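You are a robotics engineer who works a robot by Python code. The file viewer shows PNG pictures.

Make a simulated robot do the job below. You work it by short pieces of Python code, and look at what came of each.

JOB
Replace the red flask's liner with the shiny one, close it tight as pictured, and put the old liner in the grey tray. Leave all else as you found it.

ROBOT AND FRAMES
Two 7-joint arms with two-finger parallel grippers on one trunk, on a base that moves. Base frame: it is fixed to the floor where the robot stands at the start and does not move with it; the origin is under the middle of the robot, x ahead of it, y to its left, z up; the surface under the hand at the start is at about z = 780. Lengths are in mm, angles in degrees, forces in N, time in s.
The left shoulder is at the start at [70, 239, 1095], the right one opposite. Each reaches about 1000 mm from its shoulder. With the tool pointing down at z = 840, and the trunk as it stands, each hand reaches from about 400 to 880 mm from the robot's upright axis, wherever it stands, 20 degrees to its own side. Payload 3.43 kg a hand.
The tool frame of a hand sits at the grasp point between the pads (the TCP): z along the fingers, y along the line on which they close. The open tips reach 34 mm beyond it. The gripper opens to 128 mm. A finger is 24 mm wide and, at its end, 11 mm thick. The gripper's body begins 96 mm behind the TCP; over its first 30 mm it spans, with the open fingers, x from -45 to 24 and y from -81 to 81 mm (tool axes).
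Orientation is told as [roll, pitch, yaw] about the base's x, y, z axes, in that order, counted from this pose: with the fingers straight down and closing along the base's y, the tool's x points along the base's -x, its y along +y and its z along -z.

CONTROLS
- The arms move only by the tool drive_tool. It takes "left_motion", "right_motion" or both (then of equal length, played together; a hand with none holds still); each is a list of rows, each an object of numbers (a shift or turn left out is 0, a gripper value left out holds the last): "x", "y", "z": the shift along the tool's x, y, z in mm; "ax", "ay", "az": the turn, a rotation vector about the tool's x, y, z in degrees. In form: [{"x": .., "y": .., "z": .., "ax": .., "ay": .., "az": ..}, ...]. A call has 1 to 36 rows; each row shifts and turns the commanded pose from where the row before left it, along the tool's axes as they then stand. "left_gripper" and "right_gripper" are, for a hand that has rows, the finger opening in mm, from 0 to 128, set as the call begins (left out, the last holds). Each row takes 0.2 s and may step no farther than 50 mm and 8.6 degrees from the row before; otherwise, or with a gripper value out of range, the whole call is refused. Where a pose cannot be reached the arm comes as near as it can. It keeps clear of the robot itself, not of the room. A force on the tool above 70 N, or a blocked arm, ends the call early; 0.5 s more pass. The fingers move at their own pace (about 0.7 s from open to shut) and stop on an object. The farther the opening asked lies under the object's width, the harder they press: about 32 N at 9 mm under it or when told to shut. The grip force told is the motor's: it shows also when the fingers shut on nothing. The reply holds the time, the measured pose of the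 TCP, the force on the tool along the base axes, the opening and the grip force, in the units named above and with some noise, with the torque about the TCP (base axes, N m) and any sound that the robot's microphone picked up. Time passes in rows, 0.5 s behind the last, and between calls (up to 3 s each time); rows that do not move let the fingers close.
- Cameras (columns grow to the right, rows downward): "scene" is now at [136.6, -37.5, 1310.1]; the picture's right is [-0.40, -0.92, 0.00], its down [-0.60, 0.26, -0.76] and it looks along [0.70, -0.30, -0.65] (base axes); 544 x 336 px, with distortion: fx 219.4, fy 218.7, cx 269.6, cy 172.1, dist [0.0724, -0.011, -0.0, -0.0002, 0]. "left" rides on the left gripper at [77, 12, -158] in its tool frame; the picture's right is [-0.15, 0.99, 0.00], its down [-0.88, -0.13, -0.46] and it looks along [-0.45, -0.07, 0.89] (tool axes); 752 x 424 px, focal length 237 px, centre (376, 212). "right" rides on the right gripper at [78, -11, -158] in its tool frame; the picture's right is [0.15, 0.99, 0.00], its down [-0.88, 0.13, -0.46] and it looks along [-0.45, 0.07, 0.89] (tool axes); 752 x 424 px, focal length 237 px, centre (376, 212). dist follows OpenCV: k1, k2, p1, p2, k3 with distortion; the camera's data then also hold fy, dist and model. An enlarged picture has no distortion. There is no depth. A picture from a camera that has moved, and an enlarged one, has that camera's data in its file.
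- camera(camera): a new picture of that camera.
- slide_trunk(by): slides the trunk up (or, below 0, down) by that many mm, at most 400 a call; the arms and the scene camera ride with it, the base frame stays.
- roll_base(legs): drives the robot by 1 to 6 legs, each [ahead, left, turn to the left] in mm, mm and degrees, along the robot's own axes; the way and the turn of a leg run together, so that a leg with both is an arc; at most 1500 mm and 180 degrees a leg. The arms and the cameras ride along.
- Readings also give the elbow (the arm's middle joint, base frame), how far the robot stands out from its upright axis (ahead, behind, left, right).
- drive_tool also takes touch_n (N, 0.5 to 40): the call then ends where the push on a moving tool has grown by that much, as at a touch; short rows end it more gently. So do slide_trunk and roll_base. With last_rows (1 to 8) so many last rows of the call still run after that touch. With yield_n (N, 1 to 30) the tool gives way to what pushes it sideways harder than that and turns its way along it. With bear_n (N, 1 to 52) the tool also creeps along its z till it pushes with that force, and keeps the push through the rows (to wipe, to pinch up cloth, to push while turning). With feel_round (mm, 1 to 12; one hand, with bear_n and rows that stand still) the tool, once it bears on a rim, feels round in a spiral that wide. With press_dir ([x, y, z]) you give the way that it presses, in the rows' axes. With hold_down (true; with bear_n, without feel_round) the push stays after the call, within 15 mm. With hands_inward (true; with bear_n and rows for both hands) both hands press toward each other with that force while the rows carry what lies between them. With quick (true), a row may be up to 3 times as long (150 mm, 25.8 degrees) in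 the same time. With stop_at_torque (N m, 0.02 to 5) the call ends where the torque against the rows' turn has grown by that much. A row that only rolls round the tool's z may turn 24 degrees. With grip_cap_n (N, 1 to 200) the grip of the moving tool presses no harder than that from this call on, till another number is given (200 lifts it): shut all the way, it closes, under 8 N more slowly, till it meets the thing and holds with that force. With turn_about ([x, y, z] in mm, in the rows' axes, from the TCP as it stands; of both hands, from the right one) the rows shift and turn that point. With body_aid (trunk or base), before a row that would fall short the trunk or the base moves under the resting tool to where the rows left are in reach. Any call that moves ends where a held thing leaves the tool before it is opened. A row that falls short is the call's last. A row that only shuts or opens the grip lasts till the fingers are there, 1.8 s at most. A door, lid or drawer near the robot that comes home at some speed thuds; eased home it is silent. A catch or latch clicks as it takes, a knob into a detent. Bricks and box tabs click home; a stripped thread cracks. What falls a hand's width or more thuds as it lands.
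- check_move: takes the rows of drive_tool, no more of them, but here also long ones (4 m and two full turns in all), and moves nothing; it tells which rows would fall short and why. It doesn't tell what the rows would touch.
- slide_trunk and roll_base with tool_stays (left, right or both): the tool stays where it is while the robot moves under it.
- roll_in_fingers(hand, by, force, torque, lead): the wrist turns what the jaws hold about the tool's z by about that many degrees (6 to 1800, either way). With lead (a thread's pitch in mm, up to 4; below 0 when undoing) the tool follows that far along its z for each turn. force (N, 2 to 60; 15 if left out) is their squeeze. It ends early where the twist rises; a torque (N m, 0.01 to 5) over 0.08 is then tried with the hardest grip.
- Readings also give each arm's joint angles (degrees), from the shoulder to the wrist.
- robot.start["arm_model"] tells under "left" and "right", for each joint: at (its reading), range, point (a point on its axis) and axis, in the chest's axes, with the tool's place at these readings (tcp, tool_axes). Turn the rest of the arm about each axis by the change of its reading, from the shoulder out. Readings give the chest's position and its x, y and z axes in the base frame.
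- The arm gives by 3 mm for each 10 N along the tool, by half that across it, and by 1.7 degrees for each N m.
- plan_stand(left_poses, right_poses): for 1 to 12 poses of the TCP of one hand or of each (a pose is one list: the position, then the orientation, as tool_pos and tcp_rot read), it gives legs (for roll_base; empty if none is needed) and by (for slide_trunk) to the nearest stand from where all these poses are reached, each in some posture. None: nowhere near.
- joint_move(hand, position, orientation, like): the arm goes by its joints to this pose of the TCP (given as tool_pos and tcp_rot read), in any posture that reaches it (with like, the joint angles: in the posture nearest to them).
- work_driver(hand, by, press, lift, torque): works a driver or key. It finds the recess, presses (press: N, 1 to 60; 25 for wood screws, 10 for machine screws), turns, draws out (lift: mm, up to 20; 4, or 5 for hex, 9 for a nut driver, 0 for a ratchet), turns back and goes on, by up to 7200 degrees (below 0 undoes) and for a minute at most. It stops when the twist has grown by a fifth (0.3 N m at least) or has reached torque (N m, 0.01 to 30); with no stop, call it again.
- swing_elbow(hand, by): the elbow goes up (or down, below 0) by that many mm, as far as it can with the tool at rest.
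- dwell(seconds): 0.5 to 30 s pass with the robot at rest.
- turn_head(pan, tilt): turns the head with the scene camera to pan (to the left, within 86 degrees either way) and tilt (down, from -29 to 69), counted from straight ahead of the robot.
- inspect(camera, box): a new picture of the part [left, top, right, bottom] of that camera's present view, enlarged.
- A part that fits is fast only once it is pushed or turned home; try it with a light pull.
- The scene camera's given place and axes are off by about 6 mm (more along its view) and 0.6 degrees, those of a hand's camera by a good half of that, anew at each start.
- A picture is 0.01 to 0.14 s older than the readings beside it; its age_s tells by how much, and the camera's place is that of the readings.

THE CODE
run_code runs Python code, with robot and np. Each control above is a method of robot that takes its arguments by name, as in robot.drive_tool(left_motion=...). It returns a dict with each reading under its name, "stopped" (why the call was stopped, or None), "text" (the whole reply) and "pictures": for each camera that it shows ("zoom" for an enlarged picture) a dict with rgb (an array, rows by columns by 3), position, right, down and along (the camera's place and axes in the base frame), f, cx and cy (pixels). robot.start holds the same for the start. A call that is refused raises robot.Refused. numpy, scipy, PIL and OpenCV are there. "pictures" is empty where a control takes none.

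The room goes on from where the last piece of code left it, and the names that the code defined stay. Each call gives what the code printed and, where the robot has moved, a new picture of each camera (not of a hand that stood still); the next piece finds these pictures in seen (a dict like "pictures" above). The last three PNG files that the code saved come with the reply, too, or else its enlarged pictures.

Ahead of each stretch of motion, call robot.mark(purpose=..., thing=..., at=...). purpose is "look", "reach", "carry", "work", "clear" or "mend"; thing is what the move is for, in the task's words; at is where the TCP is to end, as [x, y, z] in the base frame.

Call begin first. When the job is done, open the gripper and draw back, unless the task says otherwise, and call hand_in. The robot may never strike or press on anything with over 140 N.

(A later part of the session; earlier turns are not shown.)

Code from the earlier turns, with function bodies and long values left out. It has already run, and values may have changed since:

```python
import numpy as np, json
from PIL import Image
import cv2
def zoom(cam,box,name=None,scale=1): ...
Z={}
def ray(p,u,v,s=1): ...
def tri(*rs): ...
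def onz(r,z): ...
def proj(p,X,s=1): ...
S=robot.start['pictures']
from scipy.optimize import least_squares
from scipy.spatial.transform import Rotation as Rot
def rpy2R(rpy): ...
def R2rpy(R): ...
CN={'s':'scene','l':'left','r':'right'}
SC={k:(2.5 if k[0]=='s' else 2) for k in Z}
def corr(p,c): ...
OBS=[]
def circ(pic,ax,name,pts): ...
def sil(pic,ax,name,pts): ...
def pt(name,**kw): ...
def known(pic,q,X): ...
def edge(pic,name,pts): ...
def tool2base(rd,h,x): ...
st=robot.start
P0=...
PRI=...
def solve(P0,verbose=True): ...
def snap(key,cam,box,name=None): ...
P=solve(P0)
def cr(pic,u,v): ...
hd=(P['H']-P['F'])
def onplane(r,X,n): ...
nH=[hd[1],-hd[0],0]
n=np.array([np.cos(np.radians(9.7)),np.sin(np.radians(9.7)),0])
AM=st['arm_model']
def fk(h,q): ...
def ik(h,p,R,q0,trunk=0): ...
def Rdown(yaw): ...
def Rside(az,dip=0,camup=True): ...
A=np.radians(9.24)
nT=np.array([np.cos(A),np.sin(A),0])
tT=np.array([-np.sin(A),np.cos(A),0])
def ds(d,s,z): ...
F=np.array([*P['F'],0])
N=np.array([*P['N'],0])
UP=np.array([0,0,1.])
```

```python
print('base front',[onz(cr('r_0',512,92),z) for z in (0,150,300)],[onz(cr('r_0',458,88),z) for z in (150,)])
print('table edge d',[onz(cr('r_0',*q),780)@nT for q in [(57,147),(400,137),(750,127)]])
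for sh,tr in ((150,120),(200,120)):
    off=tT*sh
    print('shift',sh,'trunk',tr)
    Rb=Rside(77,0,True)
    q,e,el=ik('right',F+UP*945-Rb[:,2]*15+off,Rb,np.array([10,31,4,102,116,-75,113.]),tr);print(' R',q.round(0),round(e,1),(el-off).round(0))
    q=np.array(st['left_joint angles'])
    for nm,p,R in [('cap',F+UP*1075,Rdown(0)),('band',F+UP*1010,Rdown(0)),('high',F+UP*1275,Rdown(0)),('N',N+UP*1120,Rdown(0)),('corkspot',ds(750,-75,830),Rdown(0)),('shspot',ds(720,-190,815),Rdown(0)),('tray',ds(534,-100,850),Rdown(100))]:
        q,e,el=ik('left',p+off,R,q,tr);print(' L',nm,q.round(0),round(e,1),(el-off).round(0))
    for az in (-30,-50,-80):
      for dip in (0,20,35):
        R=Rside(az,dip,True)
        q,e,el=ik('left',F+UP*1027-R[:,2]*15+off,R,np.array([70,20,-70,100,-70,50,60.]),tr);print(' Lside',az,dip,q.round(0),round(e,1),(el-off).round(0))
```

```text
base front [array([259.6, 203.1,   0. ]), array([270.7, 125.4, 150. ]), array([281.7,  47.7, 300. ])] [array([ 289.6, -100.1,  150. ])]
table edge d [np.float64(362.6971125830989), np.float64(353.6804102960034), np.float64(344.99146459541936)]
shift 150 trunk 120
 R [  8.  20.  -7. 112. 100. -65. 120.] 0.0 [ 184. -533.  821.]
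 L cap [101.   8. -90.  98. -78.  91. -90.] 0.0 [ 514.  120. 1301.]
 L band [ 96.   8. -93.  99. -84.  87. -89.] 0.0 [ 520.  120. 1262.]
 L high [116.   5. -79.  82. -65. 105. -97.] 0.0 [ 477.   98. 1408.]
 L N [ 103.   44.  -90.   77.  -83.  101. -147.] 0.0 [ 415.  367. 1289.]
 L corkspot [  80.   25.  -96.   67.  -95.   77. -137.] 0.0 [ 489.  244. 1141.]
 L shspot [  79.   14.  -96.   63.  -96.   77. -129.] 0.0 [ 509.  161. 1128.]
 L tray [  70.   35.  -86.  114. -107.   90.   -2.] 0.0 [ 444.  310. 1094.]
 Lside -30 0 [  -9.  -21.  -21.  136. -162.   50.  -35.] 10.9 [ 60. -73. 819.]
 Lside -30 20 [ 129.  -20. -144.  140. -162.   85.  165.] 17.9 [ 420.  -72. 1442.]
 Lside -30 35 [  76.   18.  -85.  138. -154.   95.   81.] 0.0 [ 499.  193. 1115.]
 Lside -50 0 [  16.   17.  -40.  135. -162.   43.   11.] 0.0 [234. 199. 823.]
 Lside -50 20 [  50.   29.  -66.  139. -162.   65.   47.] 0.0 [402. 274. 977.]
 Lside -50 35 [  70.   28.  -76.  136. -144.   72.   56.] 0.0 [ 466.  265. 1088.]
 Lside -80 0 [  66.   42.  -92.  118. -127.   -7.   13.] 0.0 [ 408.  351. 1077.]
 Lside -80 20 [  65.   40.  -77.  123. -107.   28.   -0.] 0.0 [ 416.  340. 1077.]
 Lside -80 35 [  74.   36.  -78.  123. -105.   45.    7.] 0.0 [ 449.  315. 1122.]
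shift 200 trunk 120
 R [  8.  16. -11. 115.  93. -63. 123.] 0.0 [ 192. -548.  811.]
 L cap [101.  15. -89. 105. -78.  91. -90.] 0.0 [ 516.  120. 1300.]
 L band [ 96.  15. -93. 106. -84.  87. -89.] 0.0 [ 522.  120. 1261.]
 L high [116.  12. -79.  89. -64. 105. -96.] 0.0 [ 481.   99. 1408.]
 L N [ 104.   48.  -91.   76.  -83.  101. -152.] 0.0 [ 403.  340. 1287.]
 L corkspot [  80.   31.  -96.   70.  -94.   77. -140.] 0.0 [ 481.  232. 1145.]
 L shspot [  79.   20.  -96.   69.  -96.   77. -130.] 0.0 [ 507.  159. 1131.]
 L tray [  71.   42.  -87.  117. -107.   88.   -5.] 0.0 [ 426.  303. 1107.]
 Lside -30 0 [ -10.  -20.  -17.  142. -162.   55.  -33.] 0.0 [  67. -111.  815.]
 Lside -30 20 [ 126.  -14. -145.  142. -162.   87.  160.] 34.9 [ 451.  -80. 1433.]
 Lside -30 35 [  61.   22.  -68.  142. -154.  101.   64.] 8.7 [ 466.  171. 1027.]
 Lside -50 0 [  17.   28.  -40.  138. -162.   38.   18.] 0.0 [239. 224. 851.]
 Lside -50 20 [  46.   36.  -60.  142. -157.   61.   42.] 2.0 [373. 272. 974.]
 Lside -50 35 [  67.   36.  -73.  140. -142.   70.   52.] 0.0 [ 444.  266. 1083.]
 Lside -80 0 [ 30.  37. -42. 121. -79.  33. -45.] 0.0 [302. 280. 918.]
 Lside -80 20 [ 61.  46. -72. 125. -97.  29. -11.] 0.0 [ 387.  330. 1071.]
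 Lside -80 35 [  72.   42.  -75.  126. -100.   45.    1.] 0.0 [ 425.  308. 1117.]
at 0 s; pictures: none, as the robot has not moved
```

```python
LAST={}
def show(r,hs=('left','right')):
    LAST.update({k:v for k,v in r.items() if k not in('pictures','text')})
    print('t',r.get('time_s'),'stopped:',r.get('stopped'))
    for h in hs:
        if h+'_tool_pos' in r: print(' ',h,r[h+'_tool_pos'],r[h+'_tcp_rot'],'F',r[h+'_ft_force'],'T',r[h+'_ft_torque'],'w',r[h+'_gripper_width'],'g',r[h+'_grasp_force'],'q',r.get(h+'_joint angles'))
    known_keys=set(st)
    for k,v in r.items():
        if k not in known_keys: print('  *',k,v)
    return r
robot.mark(purpose='reach',thing='red flask',at=[733,-87,1137])
r=show(robot.roll_base(legs=[[22,-150,0]]))
print(r['text'])
r=show(robot.slide_trunk(by=120,tool_stays='both'))
print(r['text'])
```

```text
t 2.1 stopped: None
  left [732.4, -89.3, 1139.5] [0.0, 0.1, -0.1] F [-0.1, 0.8, -0.1] T [-0.02, 0.01, -0.01] w 128.2 g 0.1 q [112.7, 8.8, -87.1, 52.3, -75.6, 108.4, -133.5]
  right [449.8, -575.7, 1082.4] [0.0, 0.1, -0.1] F [-0.3, 0.2, -0.6] T [-0.03, -0.04, 0.03] w 128.1 g 0.1 q [-5.5, 126.0, 17.0, 117.5, 126.2, -81.7, 32.0]
time_s: 2.1
left_tool_pos: [732.4, -89.3, 1139.5]
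left_tcp_rot: [0.0, 0.1, -0.1]
left_ft_force: [-0.1, 0.8, -0.1]
left_ft_torque: [-0.02, 0.01, -0.01]
left_gripper_width: 128.2
left_grasp_force: 0.1
left_joint angles: [112.7, 8.8, -87.1, 52.3, -75.6, 108.4, -133.5]
left_elbow: [488.1, 120.8, 1262.7]
right_tool_pos: [449.8, -575.7, 1082.4]
right_tcp_rot: [0.0, 0.1, -0.1]
right_ft_force: [-0.3, 0.2, -0.6]
right_ft_torque: [-0.03, -0.04, 0.03]
right_gripper_width: 128.1
right_grasp_force: 0.1
right_joint angles: [-5.5, 126.0, 17.0, 117.5, 126.2, -81.7, 32.0]
right_elbow: [146.4, -728.8, 1350.7]
trunk travel left (down, up): [-575.0, 365.0]
robot x, y, heading: [18.5, -149.1, 0.2]
stands out: [766.0, 299.0, 347.0, 670.0]
chest position: [25.9, -151.8, 1095.2]
chest axes: [[1.0, -0.0021, -0.0036], [0.0021, 1.0, 0.0009], [0.0036, -0.001, 1.0]]
head pan, tilt: [-23.5, 40.5]
t 4.4 stopped: None
  left [732.0, -89.1, 1136.1] [0.3, 0.2, -0.1] F [-0.5, -0.3, 0.2] T [0.02, 0.02, 0.04] w 128.2 g 0.1 q [104.2, 13.9, -89.6, 66.2, -79.0, 99.0, -126.8]
  right [450.3, -578.6, 1080.8] [0.1, 0.2, -0.1] F [-0.8, -0.3, -0.4] T [0.0, -0.03, 0.0] w 128.1 g 0.0 q [-14.1, 121.7, 11.5, 125.8, 113.3, -69.0, 38.6]
time_s: 4.4
left_tool_pos: [732.0, -89.1, 1136.1]
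left_tcp_rot: [0.3, 0.2, -0.1]
left_ft_force: [-0.5, -0.3, 0.2]
left_ft_torque: [0.02, 0.02, 0.04]
left_gripper_width: 128.2
left_grasp_force: 0.1
left_joint angles: [104.2, 13.9, -89.6, 66.2, -79.0, 99.0, -126.8]
left_elbow: [503.5, 156.7, 1317.8]
right_tool_pos: [450.3, -578.6, 1080.8]
right_tcp_rot: [0.1, 0.2, -0.1]
right_ft_force: [-0.8, -0.3, -0.4]
right_ft_torque: [0.0, -0.03, 0.0]
right_gripper_width: 128.1
right_grasp_force: 0.0
right_joint angles: [-14.1, 121.7, 11.5, 125.8, 113.3, -69.0, 38.6]
right_elbow: [179.6, -753.3, 1430.1]
trunk travel left (down, up): [-695.0, 245.0]
robot x, y, heading: [18.5, -149.1, 0.2]
stands out: [765.0, 299.0, 383.0, 691.0]
chest position: [26.1, -151.2, 1212.1]
chest axes: [[1.0, -0.0022, -0.0038], [0.0023, 1.0, 0.0014], [0.0038, -0.0014, 1.0]]
head pan, tilt: [-23.5, 40.5]
at 4 s; pictures: scene, right, left
```

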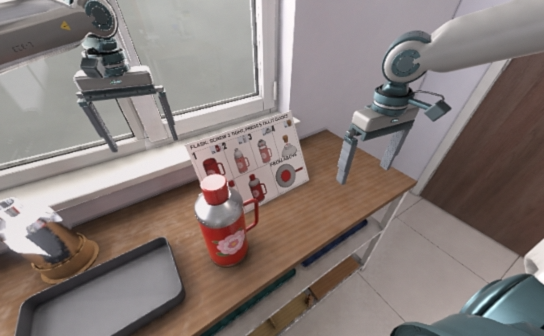

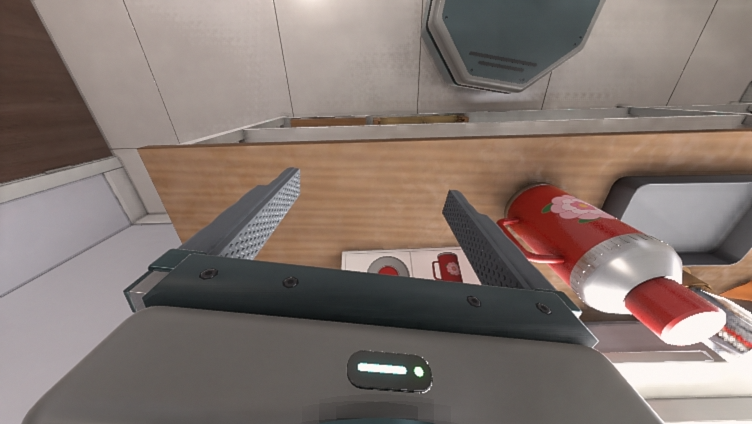

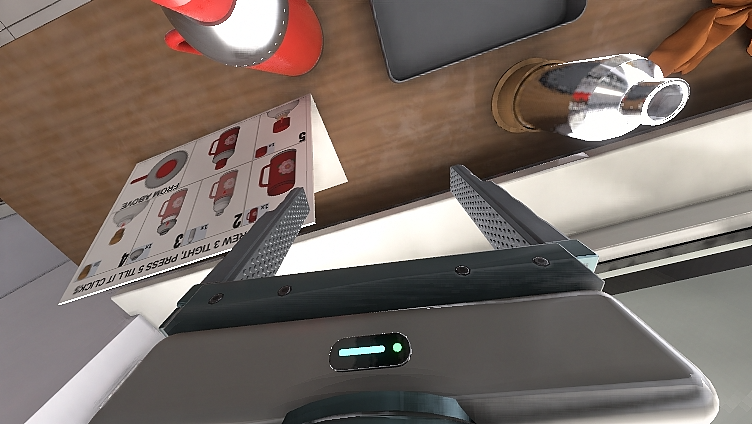

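```python
robot.mark(purpose='look',thing='red flask and grey tray',at=[732,-89,1136])
r=show(robot.turn_head(pan=5,tilt=45))
snap('r_f2','right',[485,170,745,355],'a.png')
snap('l_f2','left',[150,0,350,110],'b.png')
snap('l_n2','left',[480,35,710,160],'c.png')
```

```text
t 5.7 stopped: None
  left [731.9, -88.6, 1136.3] [0.2, 0.2, -0.1] F [0.0, 0.1, 0.0] T [-0.05, 0.0, 0.01] w 128.2 g 0.0 q [104.2, 13.9, -89.5, 66.1, -79.0, 99.0, -126.8]
  right [450.4, -578.5, 1081.3] [0.1, 0.1, -0.1] F [-0.6, 0.4, -0.5] T [0.0, -0.01, -0.01] w 128.1 g 0.0 q [-14.0, 121.7, 11.5, 125.8, 113.3, -69.0, 38.6]
at 6 s; pictures: scene, a.png, b.png, c.png
```

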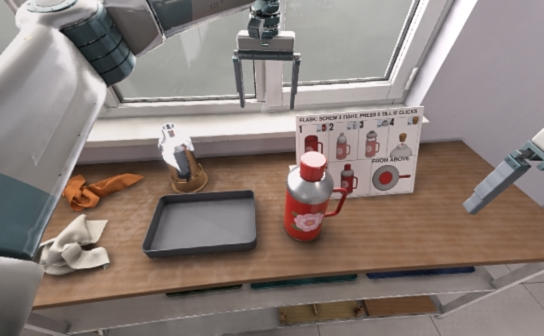

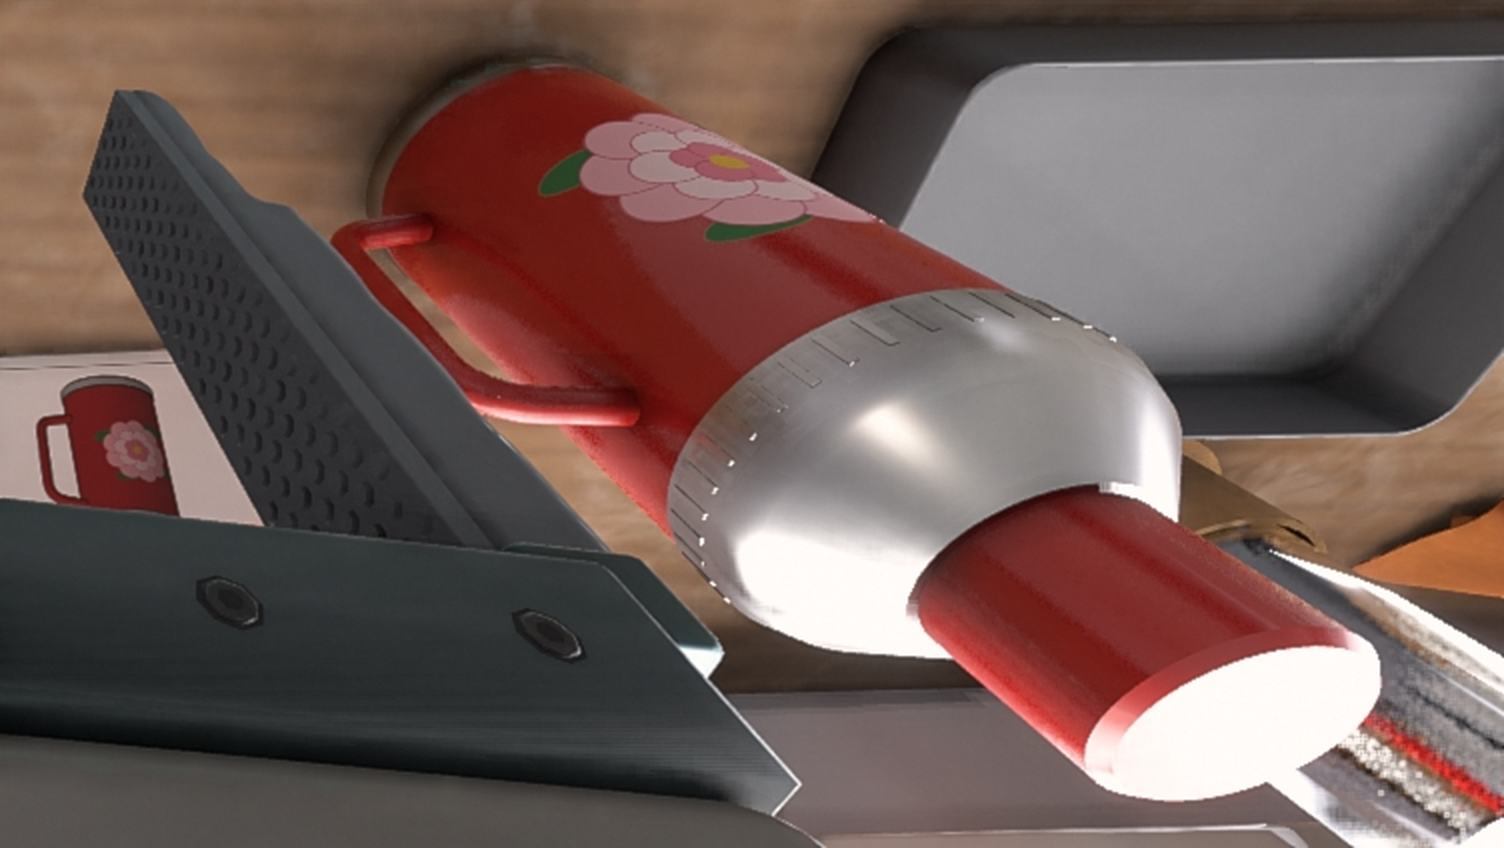

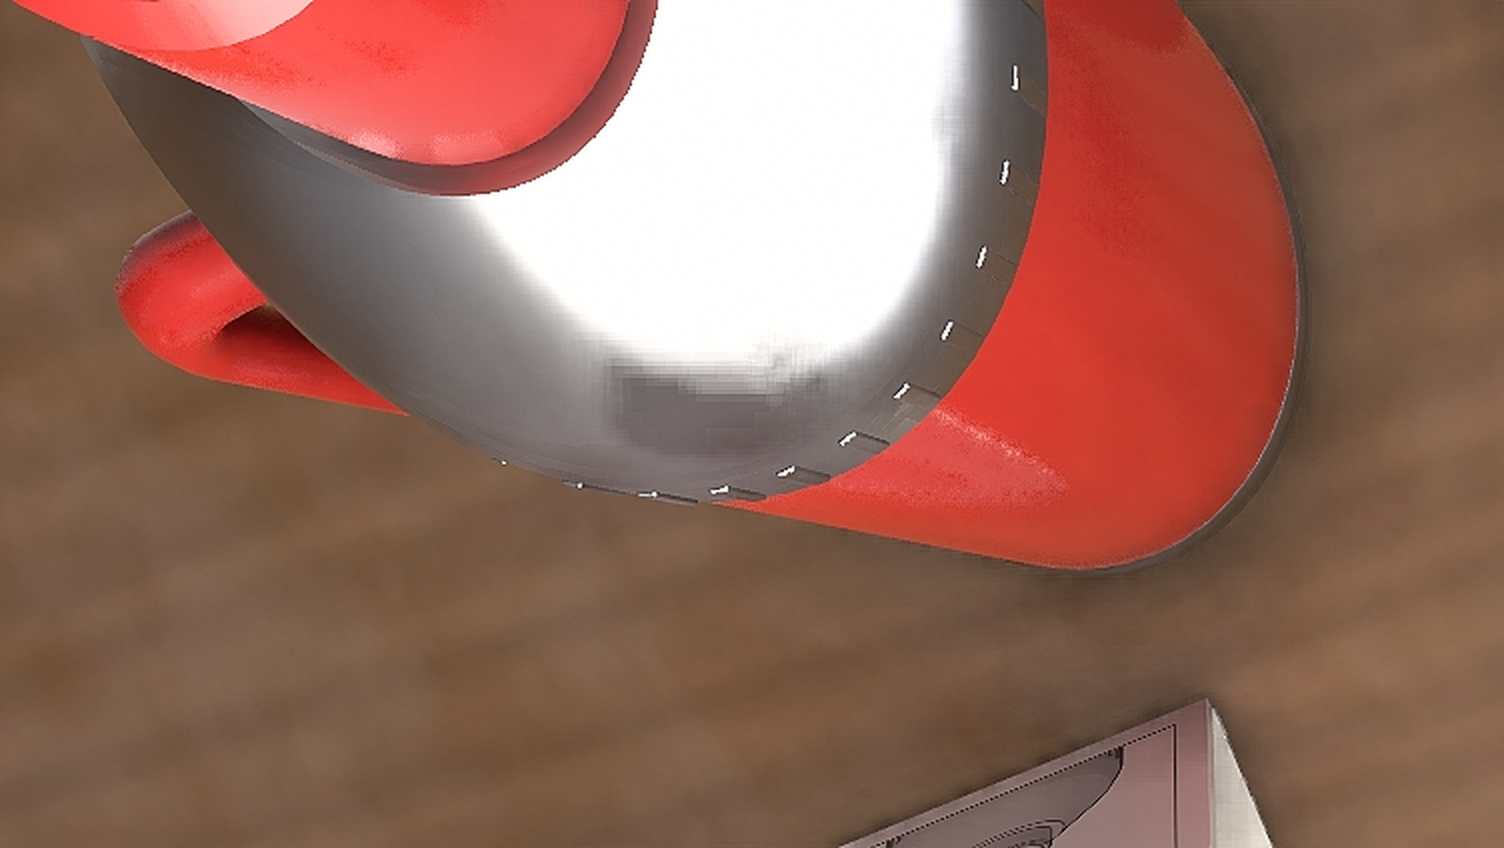

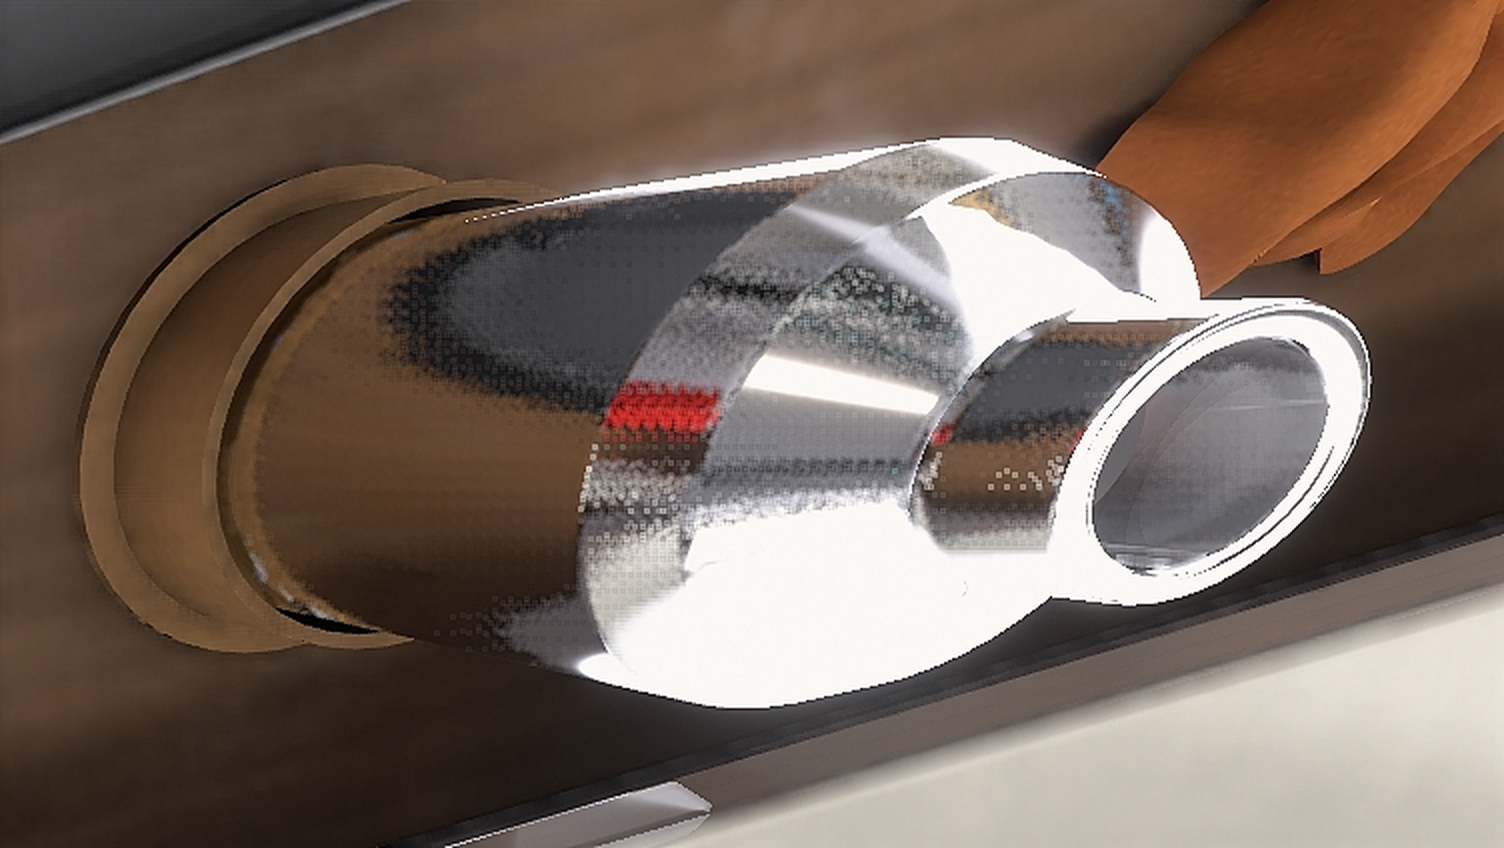

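```python
circ('r_f2','F','red0',[(384,200),(410,140),(470,88),(540,66)])
circ('r_f2','F','band0',[(668,500),(690,436),(760,364),(860,310),(960,288)])
circ('r_f2','F','cap0',[(920,590),(960,538),(1030,499)])
circ('r_f2','F','cap1',[(1086,750),(1130,693),(1220,645),(1310,627)])
circ('r_f2','F','cap2',[(1150,700),(1230,660),(1320,646),(1380,685),(1300,765),(1190,800)])
sil('r_f2','F','red0',[(640,95),(950,259),(450,318),(620,483)])
sil('r_f2','F','cap0',[(1000,694),(1240,564)])
pt('flower',r_f2=(728,161))
circ('l_f2','F','red0',[(1297,300),(1275,170),(1275,425),(1190,535),(1090,568)])
circ('l_f2','F','band0',[(1047,70),(1035,210),(985,340),(890,445),(780,494)])
circ('l_f2','F','cap0',[(628,10),(590,90),(520,148),(440,165)])
sil('l_f2','F','red0',[(780,516),(1000,558)])
sil('l_f2','F','cap0',[(150,62),(300,126)])
circ('l_n2','N','lip',[(1372,380),(1290,298),(1140,604),(1290,528),(1075,460),(1150,358)])
circ('l_n2','N','bore',[(1329,395),(1270,337),(1092,510),(1155,571),(1160,392),(1270,510)])
circ('l_n2','S','foot',[(80,460),(110,310),(220,210),(370,164),(110,580),(240,653)])
circ('l_n2','N','neck0',[(910,495),(935,410),(1000,343)])
circ('l_n2','N','cone',[(685,565),(715,420),(800,295),(920,215),(1050,171),(1160,215),(1199,290)])
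circ('l_liner','N','neck0',[(768,540),(800,440),(870,383),(800,607)])
circ('l_liner','N','cone',[(607,540),(640,410),(740,285),(880,224),(1020,275)])
circ('l_n2','N','bodytop',[(579,550),(610,415),(700,275),(830,182)])
sil('l_n2','N','body',[(600,188),(880,146),(480,650)])
circ('l_n2','S','standrim',[(201,490),(235,355),(330,235),(470,180),(230,580)])
circ('l_liner','S','standrim',[(372,390),(400,290),(490,190),(600,141)])
circ('r_liner','S','standrim',[(690,270),(740,195),(850,150),(930,168)])
edge('l_n2','back',[(20,131),(380,6)]);edge('r_f2','front',[(1060,65),(1480,57)]);edge('r_f2','back',[(1220,437),(1380,434)])
P0.update(P);P0.update(neck0=[1007,22],cone=[980,43],bodytop=[960,50],standrim=[830,56])
PRI['bodytop']=([960,50],[100,0.5])
P=solve(P0)
```

```text
rms 1.25 max 8.5
scene [ 0.8   4.46 -4.41 -0.19 -0.07  0.42] +- [1.  1.  0.6 0.1 0.1 0. ]
left [-2.34  4.47 -3.88  0.19  0.2   0.18] +- [0.5 0.4 0.6 0.1 0.1 0. ]
right [-0.14 -1.02 -1.38 -0.12  0.37  0.22] +- [0.6 0.5 0.8 0.1 0.1 0. ]
F [ 546.74 -215.85] +- [0.4 0.4]
N [708.35 212.91] +- [0.6 0.5]
S [707.53 212.76] +- [0.6 0.6]
red0 [794.2  59.7] +- [0.7 0.1]
band0 [979.59  61.02] +- [0.7 0.3]
cap0 [1028.41   29.76] +- [0.6 0.1]
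cap1 [1073.47   31.71] +- [0.7 0.7]
cap2 [1075.27   27.53] +- [0.5 0.2]
lip [1034.99   21.78] +- [0.7 0.1]
bore [1034.95   16.46] +- [0.6 0.2]
body [ 0.   49.77] +- [1.  0.2]
foot [785.43  65.81] +- [0.9 0.2]
flower [ 487.75 -225.87  893.07] +- [0.7 0.7 1.1]
cloth [722.43 401.06 781.04] +- [1.1 1.3 1.4]
cardR [ 716.28 -615.59  785.2 ] +- [2.4 1.9 2.7]
tray [526.08  94.11   9.1   98.49 158.1  829.66] +- [0.6 0.6 0.1 0.2 0.3 0.8]
H [ 563.49 -320.14] +- [0.7 0.5]
hbar [-0.    5.86] +- [1.  0.2]
neck0 [1008.26   21.73] +- [1.1 0.5]
cone [988.93  42.46] +- [0.8 0.2]
bodytop [972.42  49.73] +- [1.2 0.5]
standrim [839.26  55.79] +- [0.9 0.4]
at 6 s; pictures: none, as the robot has not moved
```

```python
from scipy.interpolate import CubicSpline
from scipy.spatial.transform import Slerp
F=np.array([*P['F'],0]);N=np.array([*P['N'],0])
def ik(h,p,R,q0,w=0.01):
    c=np.array(LAST['chest position']);C=np.array(LAST['chest axes']).T
    rg=np.array(AM[h]['range']);q0=np.clip(q0,rg[:,0]+2.1,rg[:,1]-2.1)
    def f(q):
        x,Rr,_=fk(h,q)
        return np.r_[C@x+c-p,3*np.degrees(Rot.from_matrix(C@Rr@R.T).as_rotvec()),w*(q-q0)]
    s=least_squares(f,q0,bounds=(rg[:,0]+2,rg[:,1]-2))
    return s.x,np.linalg.norm(s.fun[:6]),C@fk(h,s.x)[2][3]+c
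def fkb(h,q):
    c=np.array(LAST['chest position']);C=np.array(LAST['chest axes']).T
    x,R,pts=fk(h,q);return C@x+c,C@R,[C@a+c for a in pts]
def pose(h): return np.array(LAST[h+'_tool_pos'],float),rpy2R(LAST[h+'_tcp_rot'])
def qof(h): return np.array(LAST[h+'_joint angles'],float)
def ang(Ra,Rb): return np.degrees(np.linalg.norm(Rot.from_matrix(Ra.T@Rb).as_rotvec()))
def rows_of(poses):
    rows=[]
    for (pa,Ra),(pb,Rb) in zip(poses[:-1],poses[1:]):
        d=Ra.T@(pb-pa);a=np.degrees(Rot.from_matrix(Ra.T@Rb).as_rotvec())
        rows.append(dict(zip(('x','y','z','ax','ay','az'),[round(float(v),3) for v in (*d,*a)])))
    return rows
def dense(way,blend=0):
    # dense polyline through the waypoints, corners rounded over about `blend` mm
    ps=[];Rs=[]
    for (pa,Ra),(pb,Rb) in zip(way[:-1],way[1:]):
        n=max(2,int(max(np.linalg.norm(pb-pa),ang(Ra,Rb)*3)))
        rv=Rot.from_matrix(Rb@Ra.T).as_rotvec()
        for u in np.arange(n)/n: ps.append(pa+(pb-pa)*u);Rs.append(Rot.from_rotvec(rv*u).as_matrix()@Ra)
    ps.append(way[-1][0]);Rs.append(way[-1][1]);ps=np.array(ps,float);Rs=np.array(Rs)
    if blend:
        n=len(ps);p2=ps.copy();R2=Rs.copy()
        for i in range(n):
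            k=min(int(blend),i,n-1-i)
            if k>0:
                p2[i]=ps[i-k:i+k+1].mean(0);U,_,Vt=np.linalg.svd(Rs[i-k:i+k+1].mean(0));R2[i]=U@Vt
        ps,Rs=p2,R2
    return ps,Rs
def sample(way,v=40,w=8.0,blend=0,n=None,ein=2,eout=2):
    ps,Rs=dense(way,blend)
    c=np.r_[0,np.cumsum([max(np.linalg.norm(ps[i+1]-ps[i])/v,ang(Rs[i],Rs[i+1])/w,1e-9) for i in range(len(ps)-1)])]
    def prof(n): return np.array([min(1,(i+1)/(ein+1),(n-i)/(eout+1)) for i in range(n)])
    if n is None:
        n=1
        while prof(n).sum()<c[-1]: n+=1
    s=np.r_[0,np.cumsum(prof(n))];s=np.clip(s/s[-1]*c[-1],0,c[-1])
    sl=Slerp(c,Rot.from_matrix(Rs))
    return [(np.array([np.interp(a,c,ps[:,j]) for j in range(3)]),sl([a])[0].as_matrix()) for a in s]
def plan(h,way,**kw):
    return rows_of(sample([pose(h)]+[(np.array(p,float),R) for p,R in way],**kw))
def check(**kw):
    r=robot.check_move(**kw);print(r['text'])
RG=Rside(77,0,True);pG=F+UP*945-RG[:,2]*16;pPre=F+UP*948-RG[:,2]*120
q0=qof('right');print(q0)
rng=np.random.default_rng(0);sols=[]
for i in range(25):
    qq=np.array([rng.uniform(-60,60),rng.uniform(0,130),rng.uniform(-60,80),115,rng.uniform(80,160),rng.uniform(-90,0),rng.uniform(40,170)])
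    q,e,el=ik('right',pPre,RG,qq)
    if e<0.5: sols.append((el[2],q,el))
for z,q,el in sorted(sols,key=lambda a:a[0]): print(q.round(0),el.round(0))
```

```text
[-14.  121.7  11.5 125.8 113.3 -69.   38.6]
[  4.  27.   4. 111. 111. -72. 116.] [ 149. -584.  834.]
[  4.  28.   3. 111. 111. -71. 115.] [ 148. -590.  837.]
[  4.  32.  -1. 111. 115. -66. 113.] [ 147. -614.  850.]
[  4.  35.  -4. 111. 117. -63. 112.] [ 147. -632.  862.]
[  4.  38.  -7. 111. 120. -60. 109.] [ 148. -650.  876.]
[  5.  41. -10. 111. 123. -56. 107.] [ 150. -667.  890.]
[  5.  41. -10. 111. 123. -56. 107.] [ 150. -668.  891.]
[  5.  42. -11. 111. 124. -56. 106.] [ 151. -670.  892.]
[  5.  42. -11. 111. 124. -55. 106.] [ 151. -671.  894.]
[  5.  42. -12. 111. 125. -55. 106.] [ 151. -673.  895.]
[  5.  43. -13. 111. 125. -54. 105.] [ 152. -677.  899.]
[  6.  45. -15. 111. 128. -52. 103.] [ 155. -688.  910.]
[  6.  46. -16. 111. 128. -51. 103.] [ 155. -690.  912.]
[  7.  47. -17. 111. 130. -50. 101.] [ 157. -696.  918.]
[  8.  49. -20. 112. -48.  48. -81.] [ 160. -704.  928.]
[  8.  49. -20. 111. 133. -48.  99.] [ 161. -705.  930.]
[  9.  51. -22. 111. 135. -47.  97.] [ 163. -712.  938.]
[ 12.  54. -28. 111. 141. -43.  92.] [ 172. -728.  960.]
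[ 12.  55. -29. 111. 142. -43.  91.] [ 173. -729.  963.]
[ 15.  58. -35. 111. 148. -40.  86.] [ 182. -741.  983.]
[ 18.  59. -39. 111. 152. -39.  82.] [ 187. -747.  995.]
[ 18.  59. -40. 111. 153. -39.  82.] [ 188. -748.  996.]
at 6 s; pictures: none, as the robot has not moved
```

```python
qT,e,el=ik('right',pPre,RG,np.array([5,42,-11,111,124,-55,106.]));print(qT.round(1),e,el)
way=[]
for u in np.linspace(0,1,11):
    x,R,pts=fkb('right',q0+(qT-q0)*u);way.append((x,R))
    tips=[x+R@np.array([0,s*75,34]) for s in(-1,1)]
    print(round(u,1),x.round(0),'tips',tips[0].round(0),tips[1].round(0),'cam',(x+R@np.array([90,-11,-158])).round(0),'elbow',pts[3].round(0))
rows=plan('right',way[1:-1]+[(pPre,RG)],v=45,w=8.3,blend=10);print(len(rows));check(right_motion=rows)
```

```text
[  5.   42.  -11.2 111.5 124.2 -55.3 106.2] 1.4493849624625532e-05 [ 151.01792039 -671.24274426  893.74384464]
0.0 [ 447. -576. 1084.] tips [ 447. -651. 1050.] [ 447. -501. 1050.] cam [ 356. -586. 1242.] elbow [ 178. -750. 1428.]
0.1 [ 447. -575. 1063.] tips [ 433. -642. 1017.] [ 463. -497. 1041.] cam [ 353. -592. 1217.] elbow [ 159. -779. 1379.]
0.2 [ 450. -568. 1041.] tips [ 424. -624.  985.] [ 479. -492. 1032.] cam [ 353. -594. 1193.] elbow [ 144. -801. 1325.]
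0.3 [ 454. -557. 1019.] tips [ 417. -597.  957.] [ 496. -486. 1021.] cam [ 358. -591. 1170.] elbow [ 132. -813. 1268.]
0.4 [ 460. -540.  998.] tips [ 415. -562.  933.] [ 513. -478. 1009.] cam [ 366. -586. 1148.] elbow [ 123. -818. 1209.]
0.5 [ 467. -518.  980.] tips [ 415. -521.  916.] [ 529. -466.  997.] cam [ 377. -577. 1127.] elbow [ 118. -813. 1149.]
0.6 [ 476. -490.  964.] tips [ 419. -476.  906.] [ 545. -449.  983.] cam [ 392. -566. 1107.] elbow [ 118. -800. 1091.]
0.7 [ 487. -457.  952.] tips [ 426. -428.  905.] [ 561. -427.  970.] cam [ 409. -552. 1088.] elbow [ 121. -779. 1035.]
0.8 [ 498. -420.  945.] tips [ 435. -379.  911.] [ 576. -397.  959.] cam [ 429. -534. 1070.] elbow [ 128. -750.  982.]
0.9 [ 509. -378.  943.] tips [ 444. -330.  926.] [ 589. -360.  951.] cam [ 451. -511. 1053.] elbow [ 138. -714.  935.]
1.0 [ 520. -333.  948.] tips [ 454. -283.  948.] [ 600. -317.  948.] cam [ 473. -484. 1038.] elbow [ 151. -671.  894.]
19
right hand would fall short: row 14, 15, 16, 17, 18, 19 (row 14: joint 1, 5 at its end (1 is at the shoulder); short by 21.0 mm and 7.0 degrees; another posture of the arm reaches the last pose; with body_aid the robot looks for a place from which the rows are in reach)
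at 6 s; pictures: scene
```

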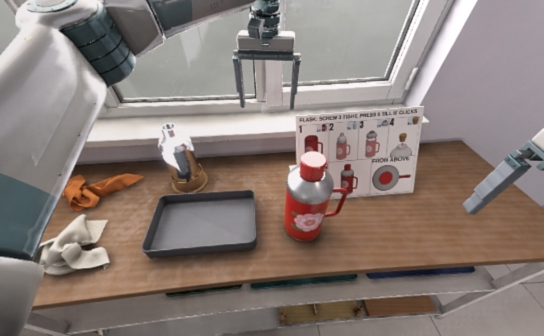

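```python
pPre=F+UP*946-RG[:,2]*140
qT,e,el=ik('right',pPre,RG,np.array([5,42,-11,111,124,-55,106.]))
robot.mark(purpose='reach',thing='red flask',at=pG.round(1).tolist())
r=show(robot.joint_move(hand='right',position=pPre.round(1).tolist(),orientation=R2rpy(RG).round(2).tolist(),like=qT.round(1).tolist()))
print(pPre,R2rpy(RG),ang(pose('right')[1],RG))
snap('r_f3','right',[200,0,560,260],'a.png')
```

```text
solution.py:74: UserWarning: Gimbal lock detected. Setting third angle to zero since it is not possible to uniquely determine all angles.
t 10.3 stopped: None
  left [731.9, -88.5, 1136.4] [0.2, 0.2, -0.1] F [-0.7, 0.4, 0.4] T [-0.02, -0.01, 0.02] w 128.2 g 0.2 q [104.1, 13.9, -89.6, 66.3, -79.1, 98.9, -126.7]
  right [515.5, -352.2, 946.0] [-17.0, 89.7, -120.1] F [0.2, 1.1, -0.1] T [-0.02, -0.02, -0.02] w 128.1 g 0.0 q [15.6, 61.4, -37.9, 111.3, 154.4, -41.0, 79.7]
[ 515.24655543 -352.26614471  946.        ] [103.  90.   0.] 0.31622772989363596
at 10 s; pictures: scene, right, a.png
```

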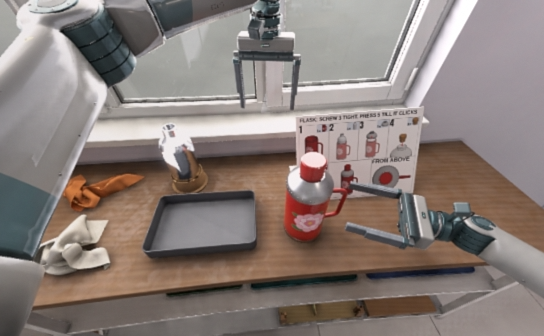

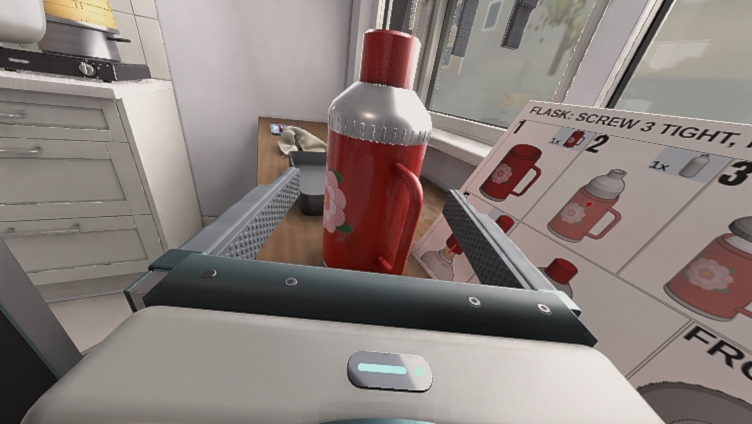

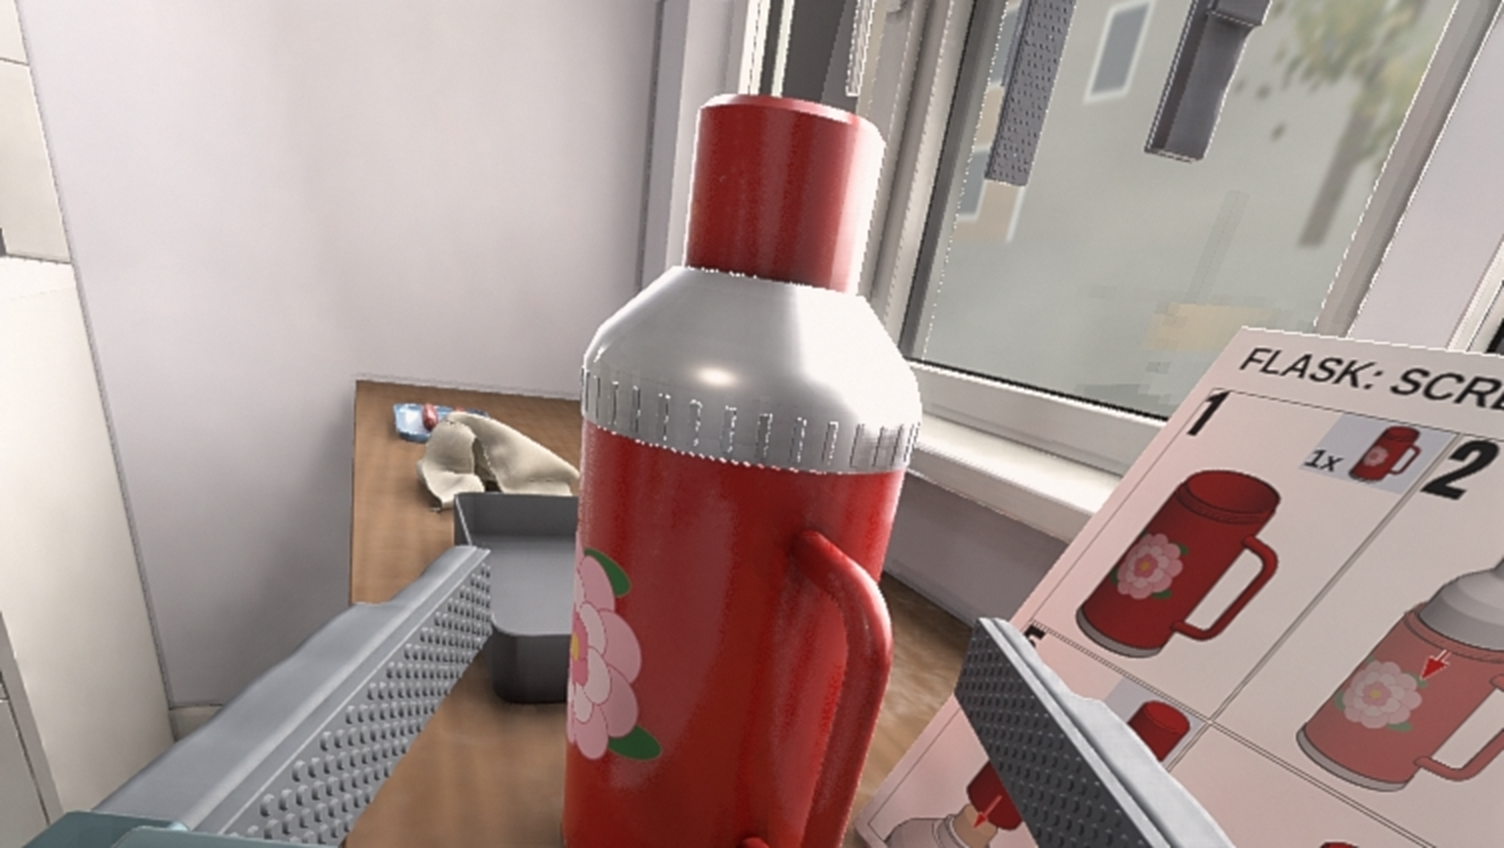

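```python
import warnings;warnings.filterwarnings('ignore')
sil('r_f3','F','red0',[(581,460),(565,800),(899,490),(884,560)])
sil('r_f3','F','cap0',[(698,125),(687,255),(883,160),(859,280)])
circ('r_f3','F','band0',[(640,444),(730,463),(830,473)])
circ('r_f3','F','cap2',[(770,96),(830,106)])
sil('r_f3','H','hbar',[(846,660),(891,670),(805,830),(852,838)])
known('r_f3',(992,184),tool2base(LAST,'left',(12,64,34)));known('r_f3',(1020,186),tool2base(LAST,'left',(-12,64,34)))
print(proj(corr(Z['r_f3'],P['right']),[tool2base(LAST,'left',x) for x in [(12,64,34),(-12,64,34),(12,-64,34),(-12,-64,34)]],2))
OBS.pop();OBS.pop()
P0.update(P);P=solve(P0)
F=np.array([*P['F'],0]);N=np.array([*P['N'],0])
pG=F+UP*945-RG[:,2]*16
rows=plan('right',[(pG,RG)],v=22,eout=3);print(len(rows));check(right_motion=rows)
for q in [(595,335),(675,268),(866,298),(912,365),(584,365)]:
    c=cr('r_f3',*q);X=onplane(c,F,RG[:,2]);print(q,np.linalg.norm((X-F)[:2]).round(1),X[2])
```

```text
[[ 990.56817162  183.29874118]
 [1026.71924062  191.58101028]
 [1139.62926765  159.8406714 ]
 [1184.48035192  171.21625057]]
rms 1.27 max 8.7
scene [ 1.35  4.15 -4.31 -0.16 -0.12  0.41] +- [0.9 0.9 0.6 0.1 0.1 0. ]
left [-2.53  4.65 -4.49  0.19  0.23  0.15] +- [0.5 0.4 0.5 0.1 0.1 0. ]
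right [-0.44 -0.35 -1.06 -0.13  0.45  0.18] +- [0.4 0.4 0.6 0.1 0.1 0. ]
F [ 546.82 -215.9 ] +- [0.3 0.3]
N [707.98 212.68] +- [0.5 0.5]
S [707.13 212.53] +- [0.6 0.6]
red0 [795.24  59.62] +- [0.5 0.1]
band0 [980.31  60.94] +- [0.4 0.3]
cap0 [1029.04   29.71] +- [0.5 0.1]
cap1 [1073.98   31.57] +- [0.6 0.7]
cap2 [1076.     27.56] +- [0.4 0.2]
lip [1035.87   21.77] +- [0.6 0.1]
bore [1035.82   16.45] +- [0.6 0.2]
body [ 0.   49.73] +- [1.  0.2]
foot [786.63  65.72] +- [0.8 0.2]
flower [ 488.03 -225.92  893.83] +- [0.7 0.7 1. ]
cloth [721.79 400.57 782.48] +- [1.  1.3 1.4]
cardR [ 715.78 -614.13  787.04] +- [2.4 1.8 2.6]
tray [525.94  93.85   9.15  98.42 157.97 830.76] +- [0.5 0.5 0.1 0.2 0.3 0.6]
H [ 563.85 -320.06] +- [0.4 0.4]
hbar [0.   6.28] +- [1.  0.2]
neck0 [1009.03   21.65] +- [1.1 0.5]
cone [989.79  42.42] +- [0.7 0.2]
bodytop [973.29  49.73] +- [1.1 0.5]
standrim [840.37  55.74] +- [0.8 0.4]
9
every row is in reach
(595, 335) 58.4 1005.5
(675, 268) 32.9 1030.2
(866, 298) 33.5 1030.8
(912, 365) 54.6 1012.2
(584, 365) 61.7 995.2
at 10 s; pictures: scene
```

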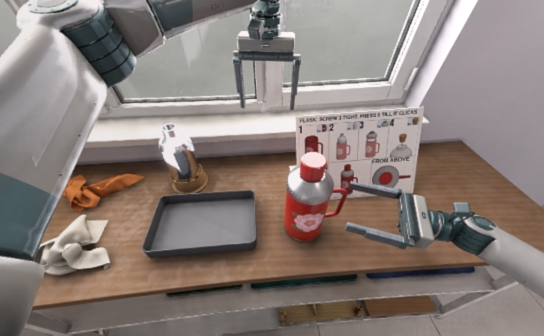

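```python
RL=Rdown(0)
rr=plan('right',[(pG,RG)],n=10,v=22,eout=3)
rl=plan('left',[(F+UP*1135,RL)],n=10)
check(left_motion=rl,right_motion=rr)
robot.mark(purpose='reach',thing='red flask',at=pG.round(1).tolist())
r=show(robot.drive_tool(left_motion=rl,right_motion=rr,left_gripper=84))
print(pG)
snap('l_f4','left',[230,60,520,290],'a.png')
```

```text
every row is in reach
t 13.6 stopped: None
  left [546.3, -216.0, 1137.5] [-0.1, -0.1, -0.1] F [-0.2, 0.0, 0.6] T [0.01, 0.0, 0.0] w 83.7 g 0.0 q [106.6, 8.8, -86.3, 96.2, -73.2, 94.1, -91.3]
  right [544.3, -232.2, 946.5] [-146.2, 89.5, 111.0] F [-0.3, 0.0, 0.1] T [0.06, 0.01, -0.03] w 128.1 g 0.0 q [25.8, 48.2, -47.6, 112.7, 137.0, -29.4, 94.5]
  * left joints allow a turn about the tool's z of [80.0, -310.0]
  * right joints allow a turn about the tool's z of [100.0, -290.0]
[ 543.21765977 -231.48506054  945.        ]
at 14 s; pictures: scene, right, left, a.png
```

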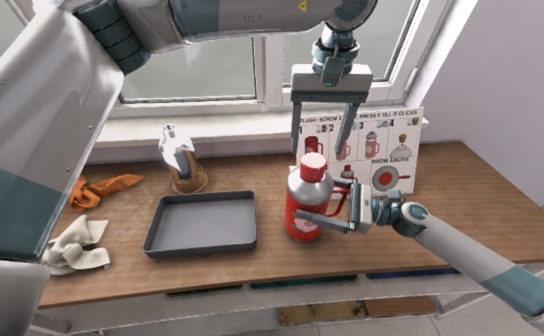

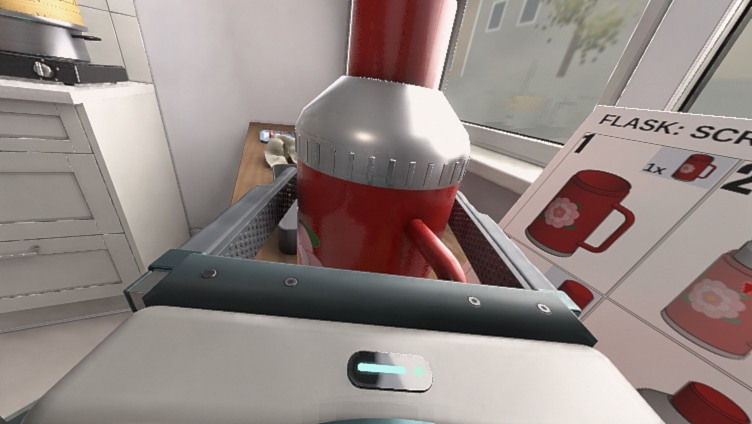

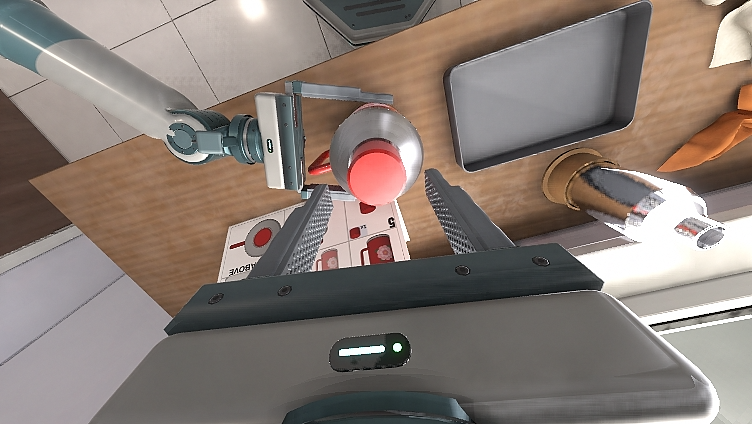

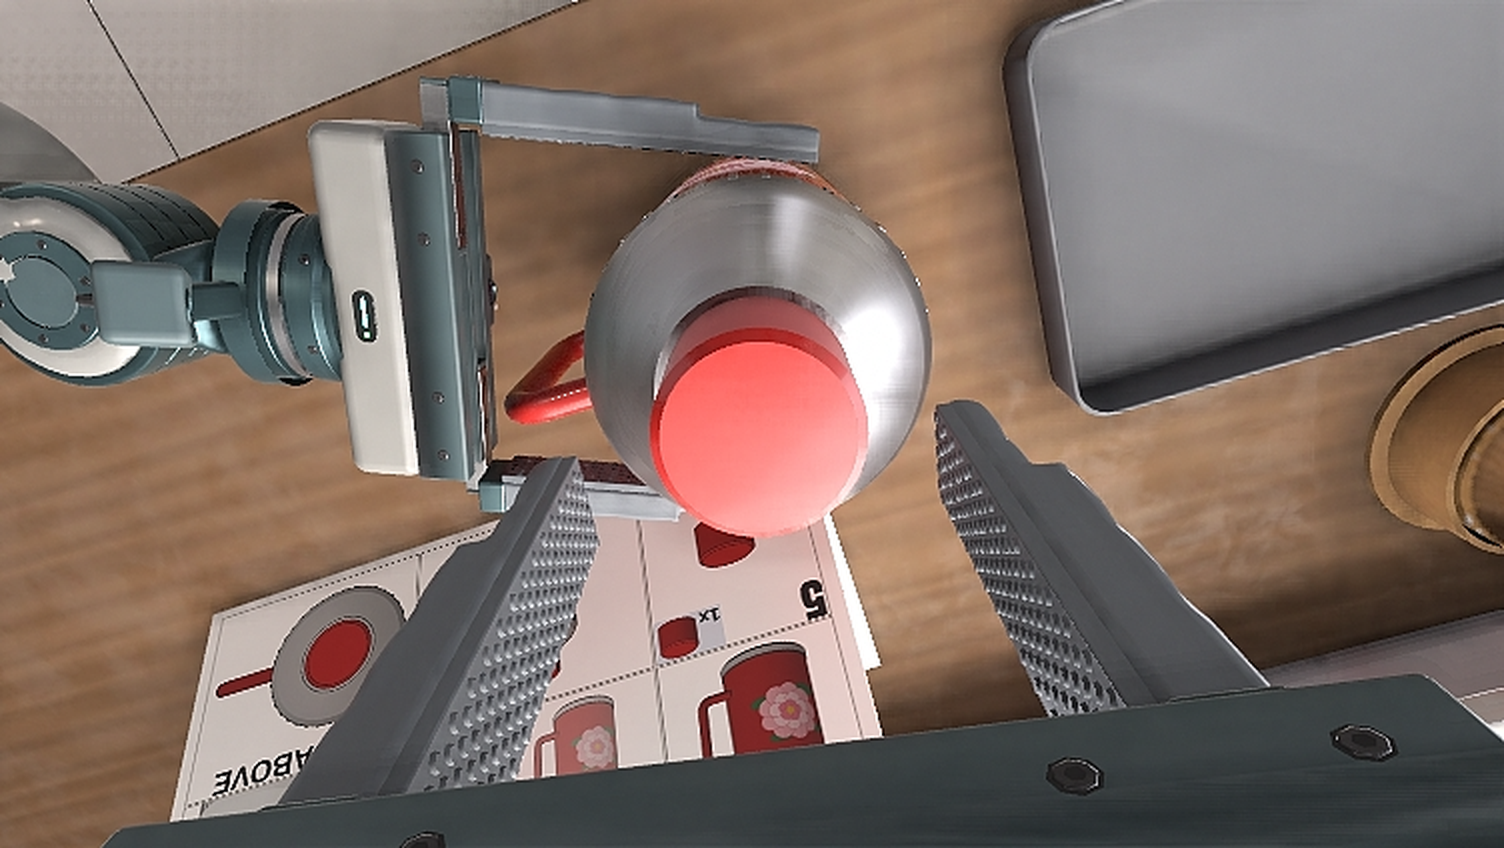

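```python
def fitcirc(pic,pts,z):
    X=np.array([onz(cr(pic,*q),z)[:2] for q in pts])
    s=least_squares(lambda c:np.linalg.norm(X-c[:2],axis=1)-c[2],[*X.mean(0),20]);return s.x.round(1),np.abs(s.fun).max().round(2)
def fitcirc_r(pic,pts,r,z0):
    rs=[cr(pic,*q) for q in pts]
    def f(c): return [np.linalg.norm((o+d*(c[2]-o[2])/d[2])[:2]-c[:2])-r for o,d in rs]
    X=np.array([onz(a,z0)[:2] for a in rs]);s=least_squares(f,[*X.mean(0),z0]);return s.x.round(1),np.abs(s.fun).max().round(2)
def overlay(pic,circles,name,pts=()):
    p=corr(Z[pic],P[CN[pic[0]]]);s=SC[pic];im=cv2.resize(Z[pic]['rgb'],None,fx=s,fy=s,interpolation=cv2.INTER_CUBIC).copy()
    for (x,y,z,r_) in circles:
        a=np.linspace(0,2*np.pi,90);uv=proj(p,np.c_[x+r_*np.cos(a),y+r_*np.sin(a),np.full(90,z)],s)
        for u,v in uv: cv2.circle(im,(int(round(u)),int(round(v))),1,(0,255,0),-1)
    for X in pts:
        u,v=proj(p,X,s)[0];cv2.drawMarker(im,(int(round(u)),int(round(v))),(0,255,255),cv2.MARKER_CROSS,14,1)
    Image.fromarray(im).save(name)
snap('l_f5','left',[325,95,435,215])
overlay('l_f5',[(*F[:2],*P[k]) for k in('cap2','cap0','band0')]+[(*F[:2],1030,33.2),(*F[:2],996,61)],'a.png')
r=robot.camera(camera='left');show(r)
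```

```text
t None stopped: None
  * taken
at 14 s; pictures: a.png
```

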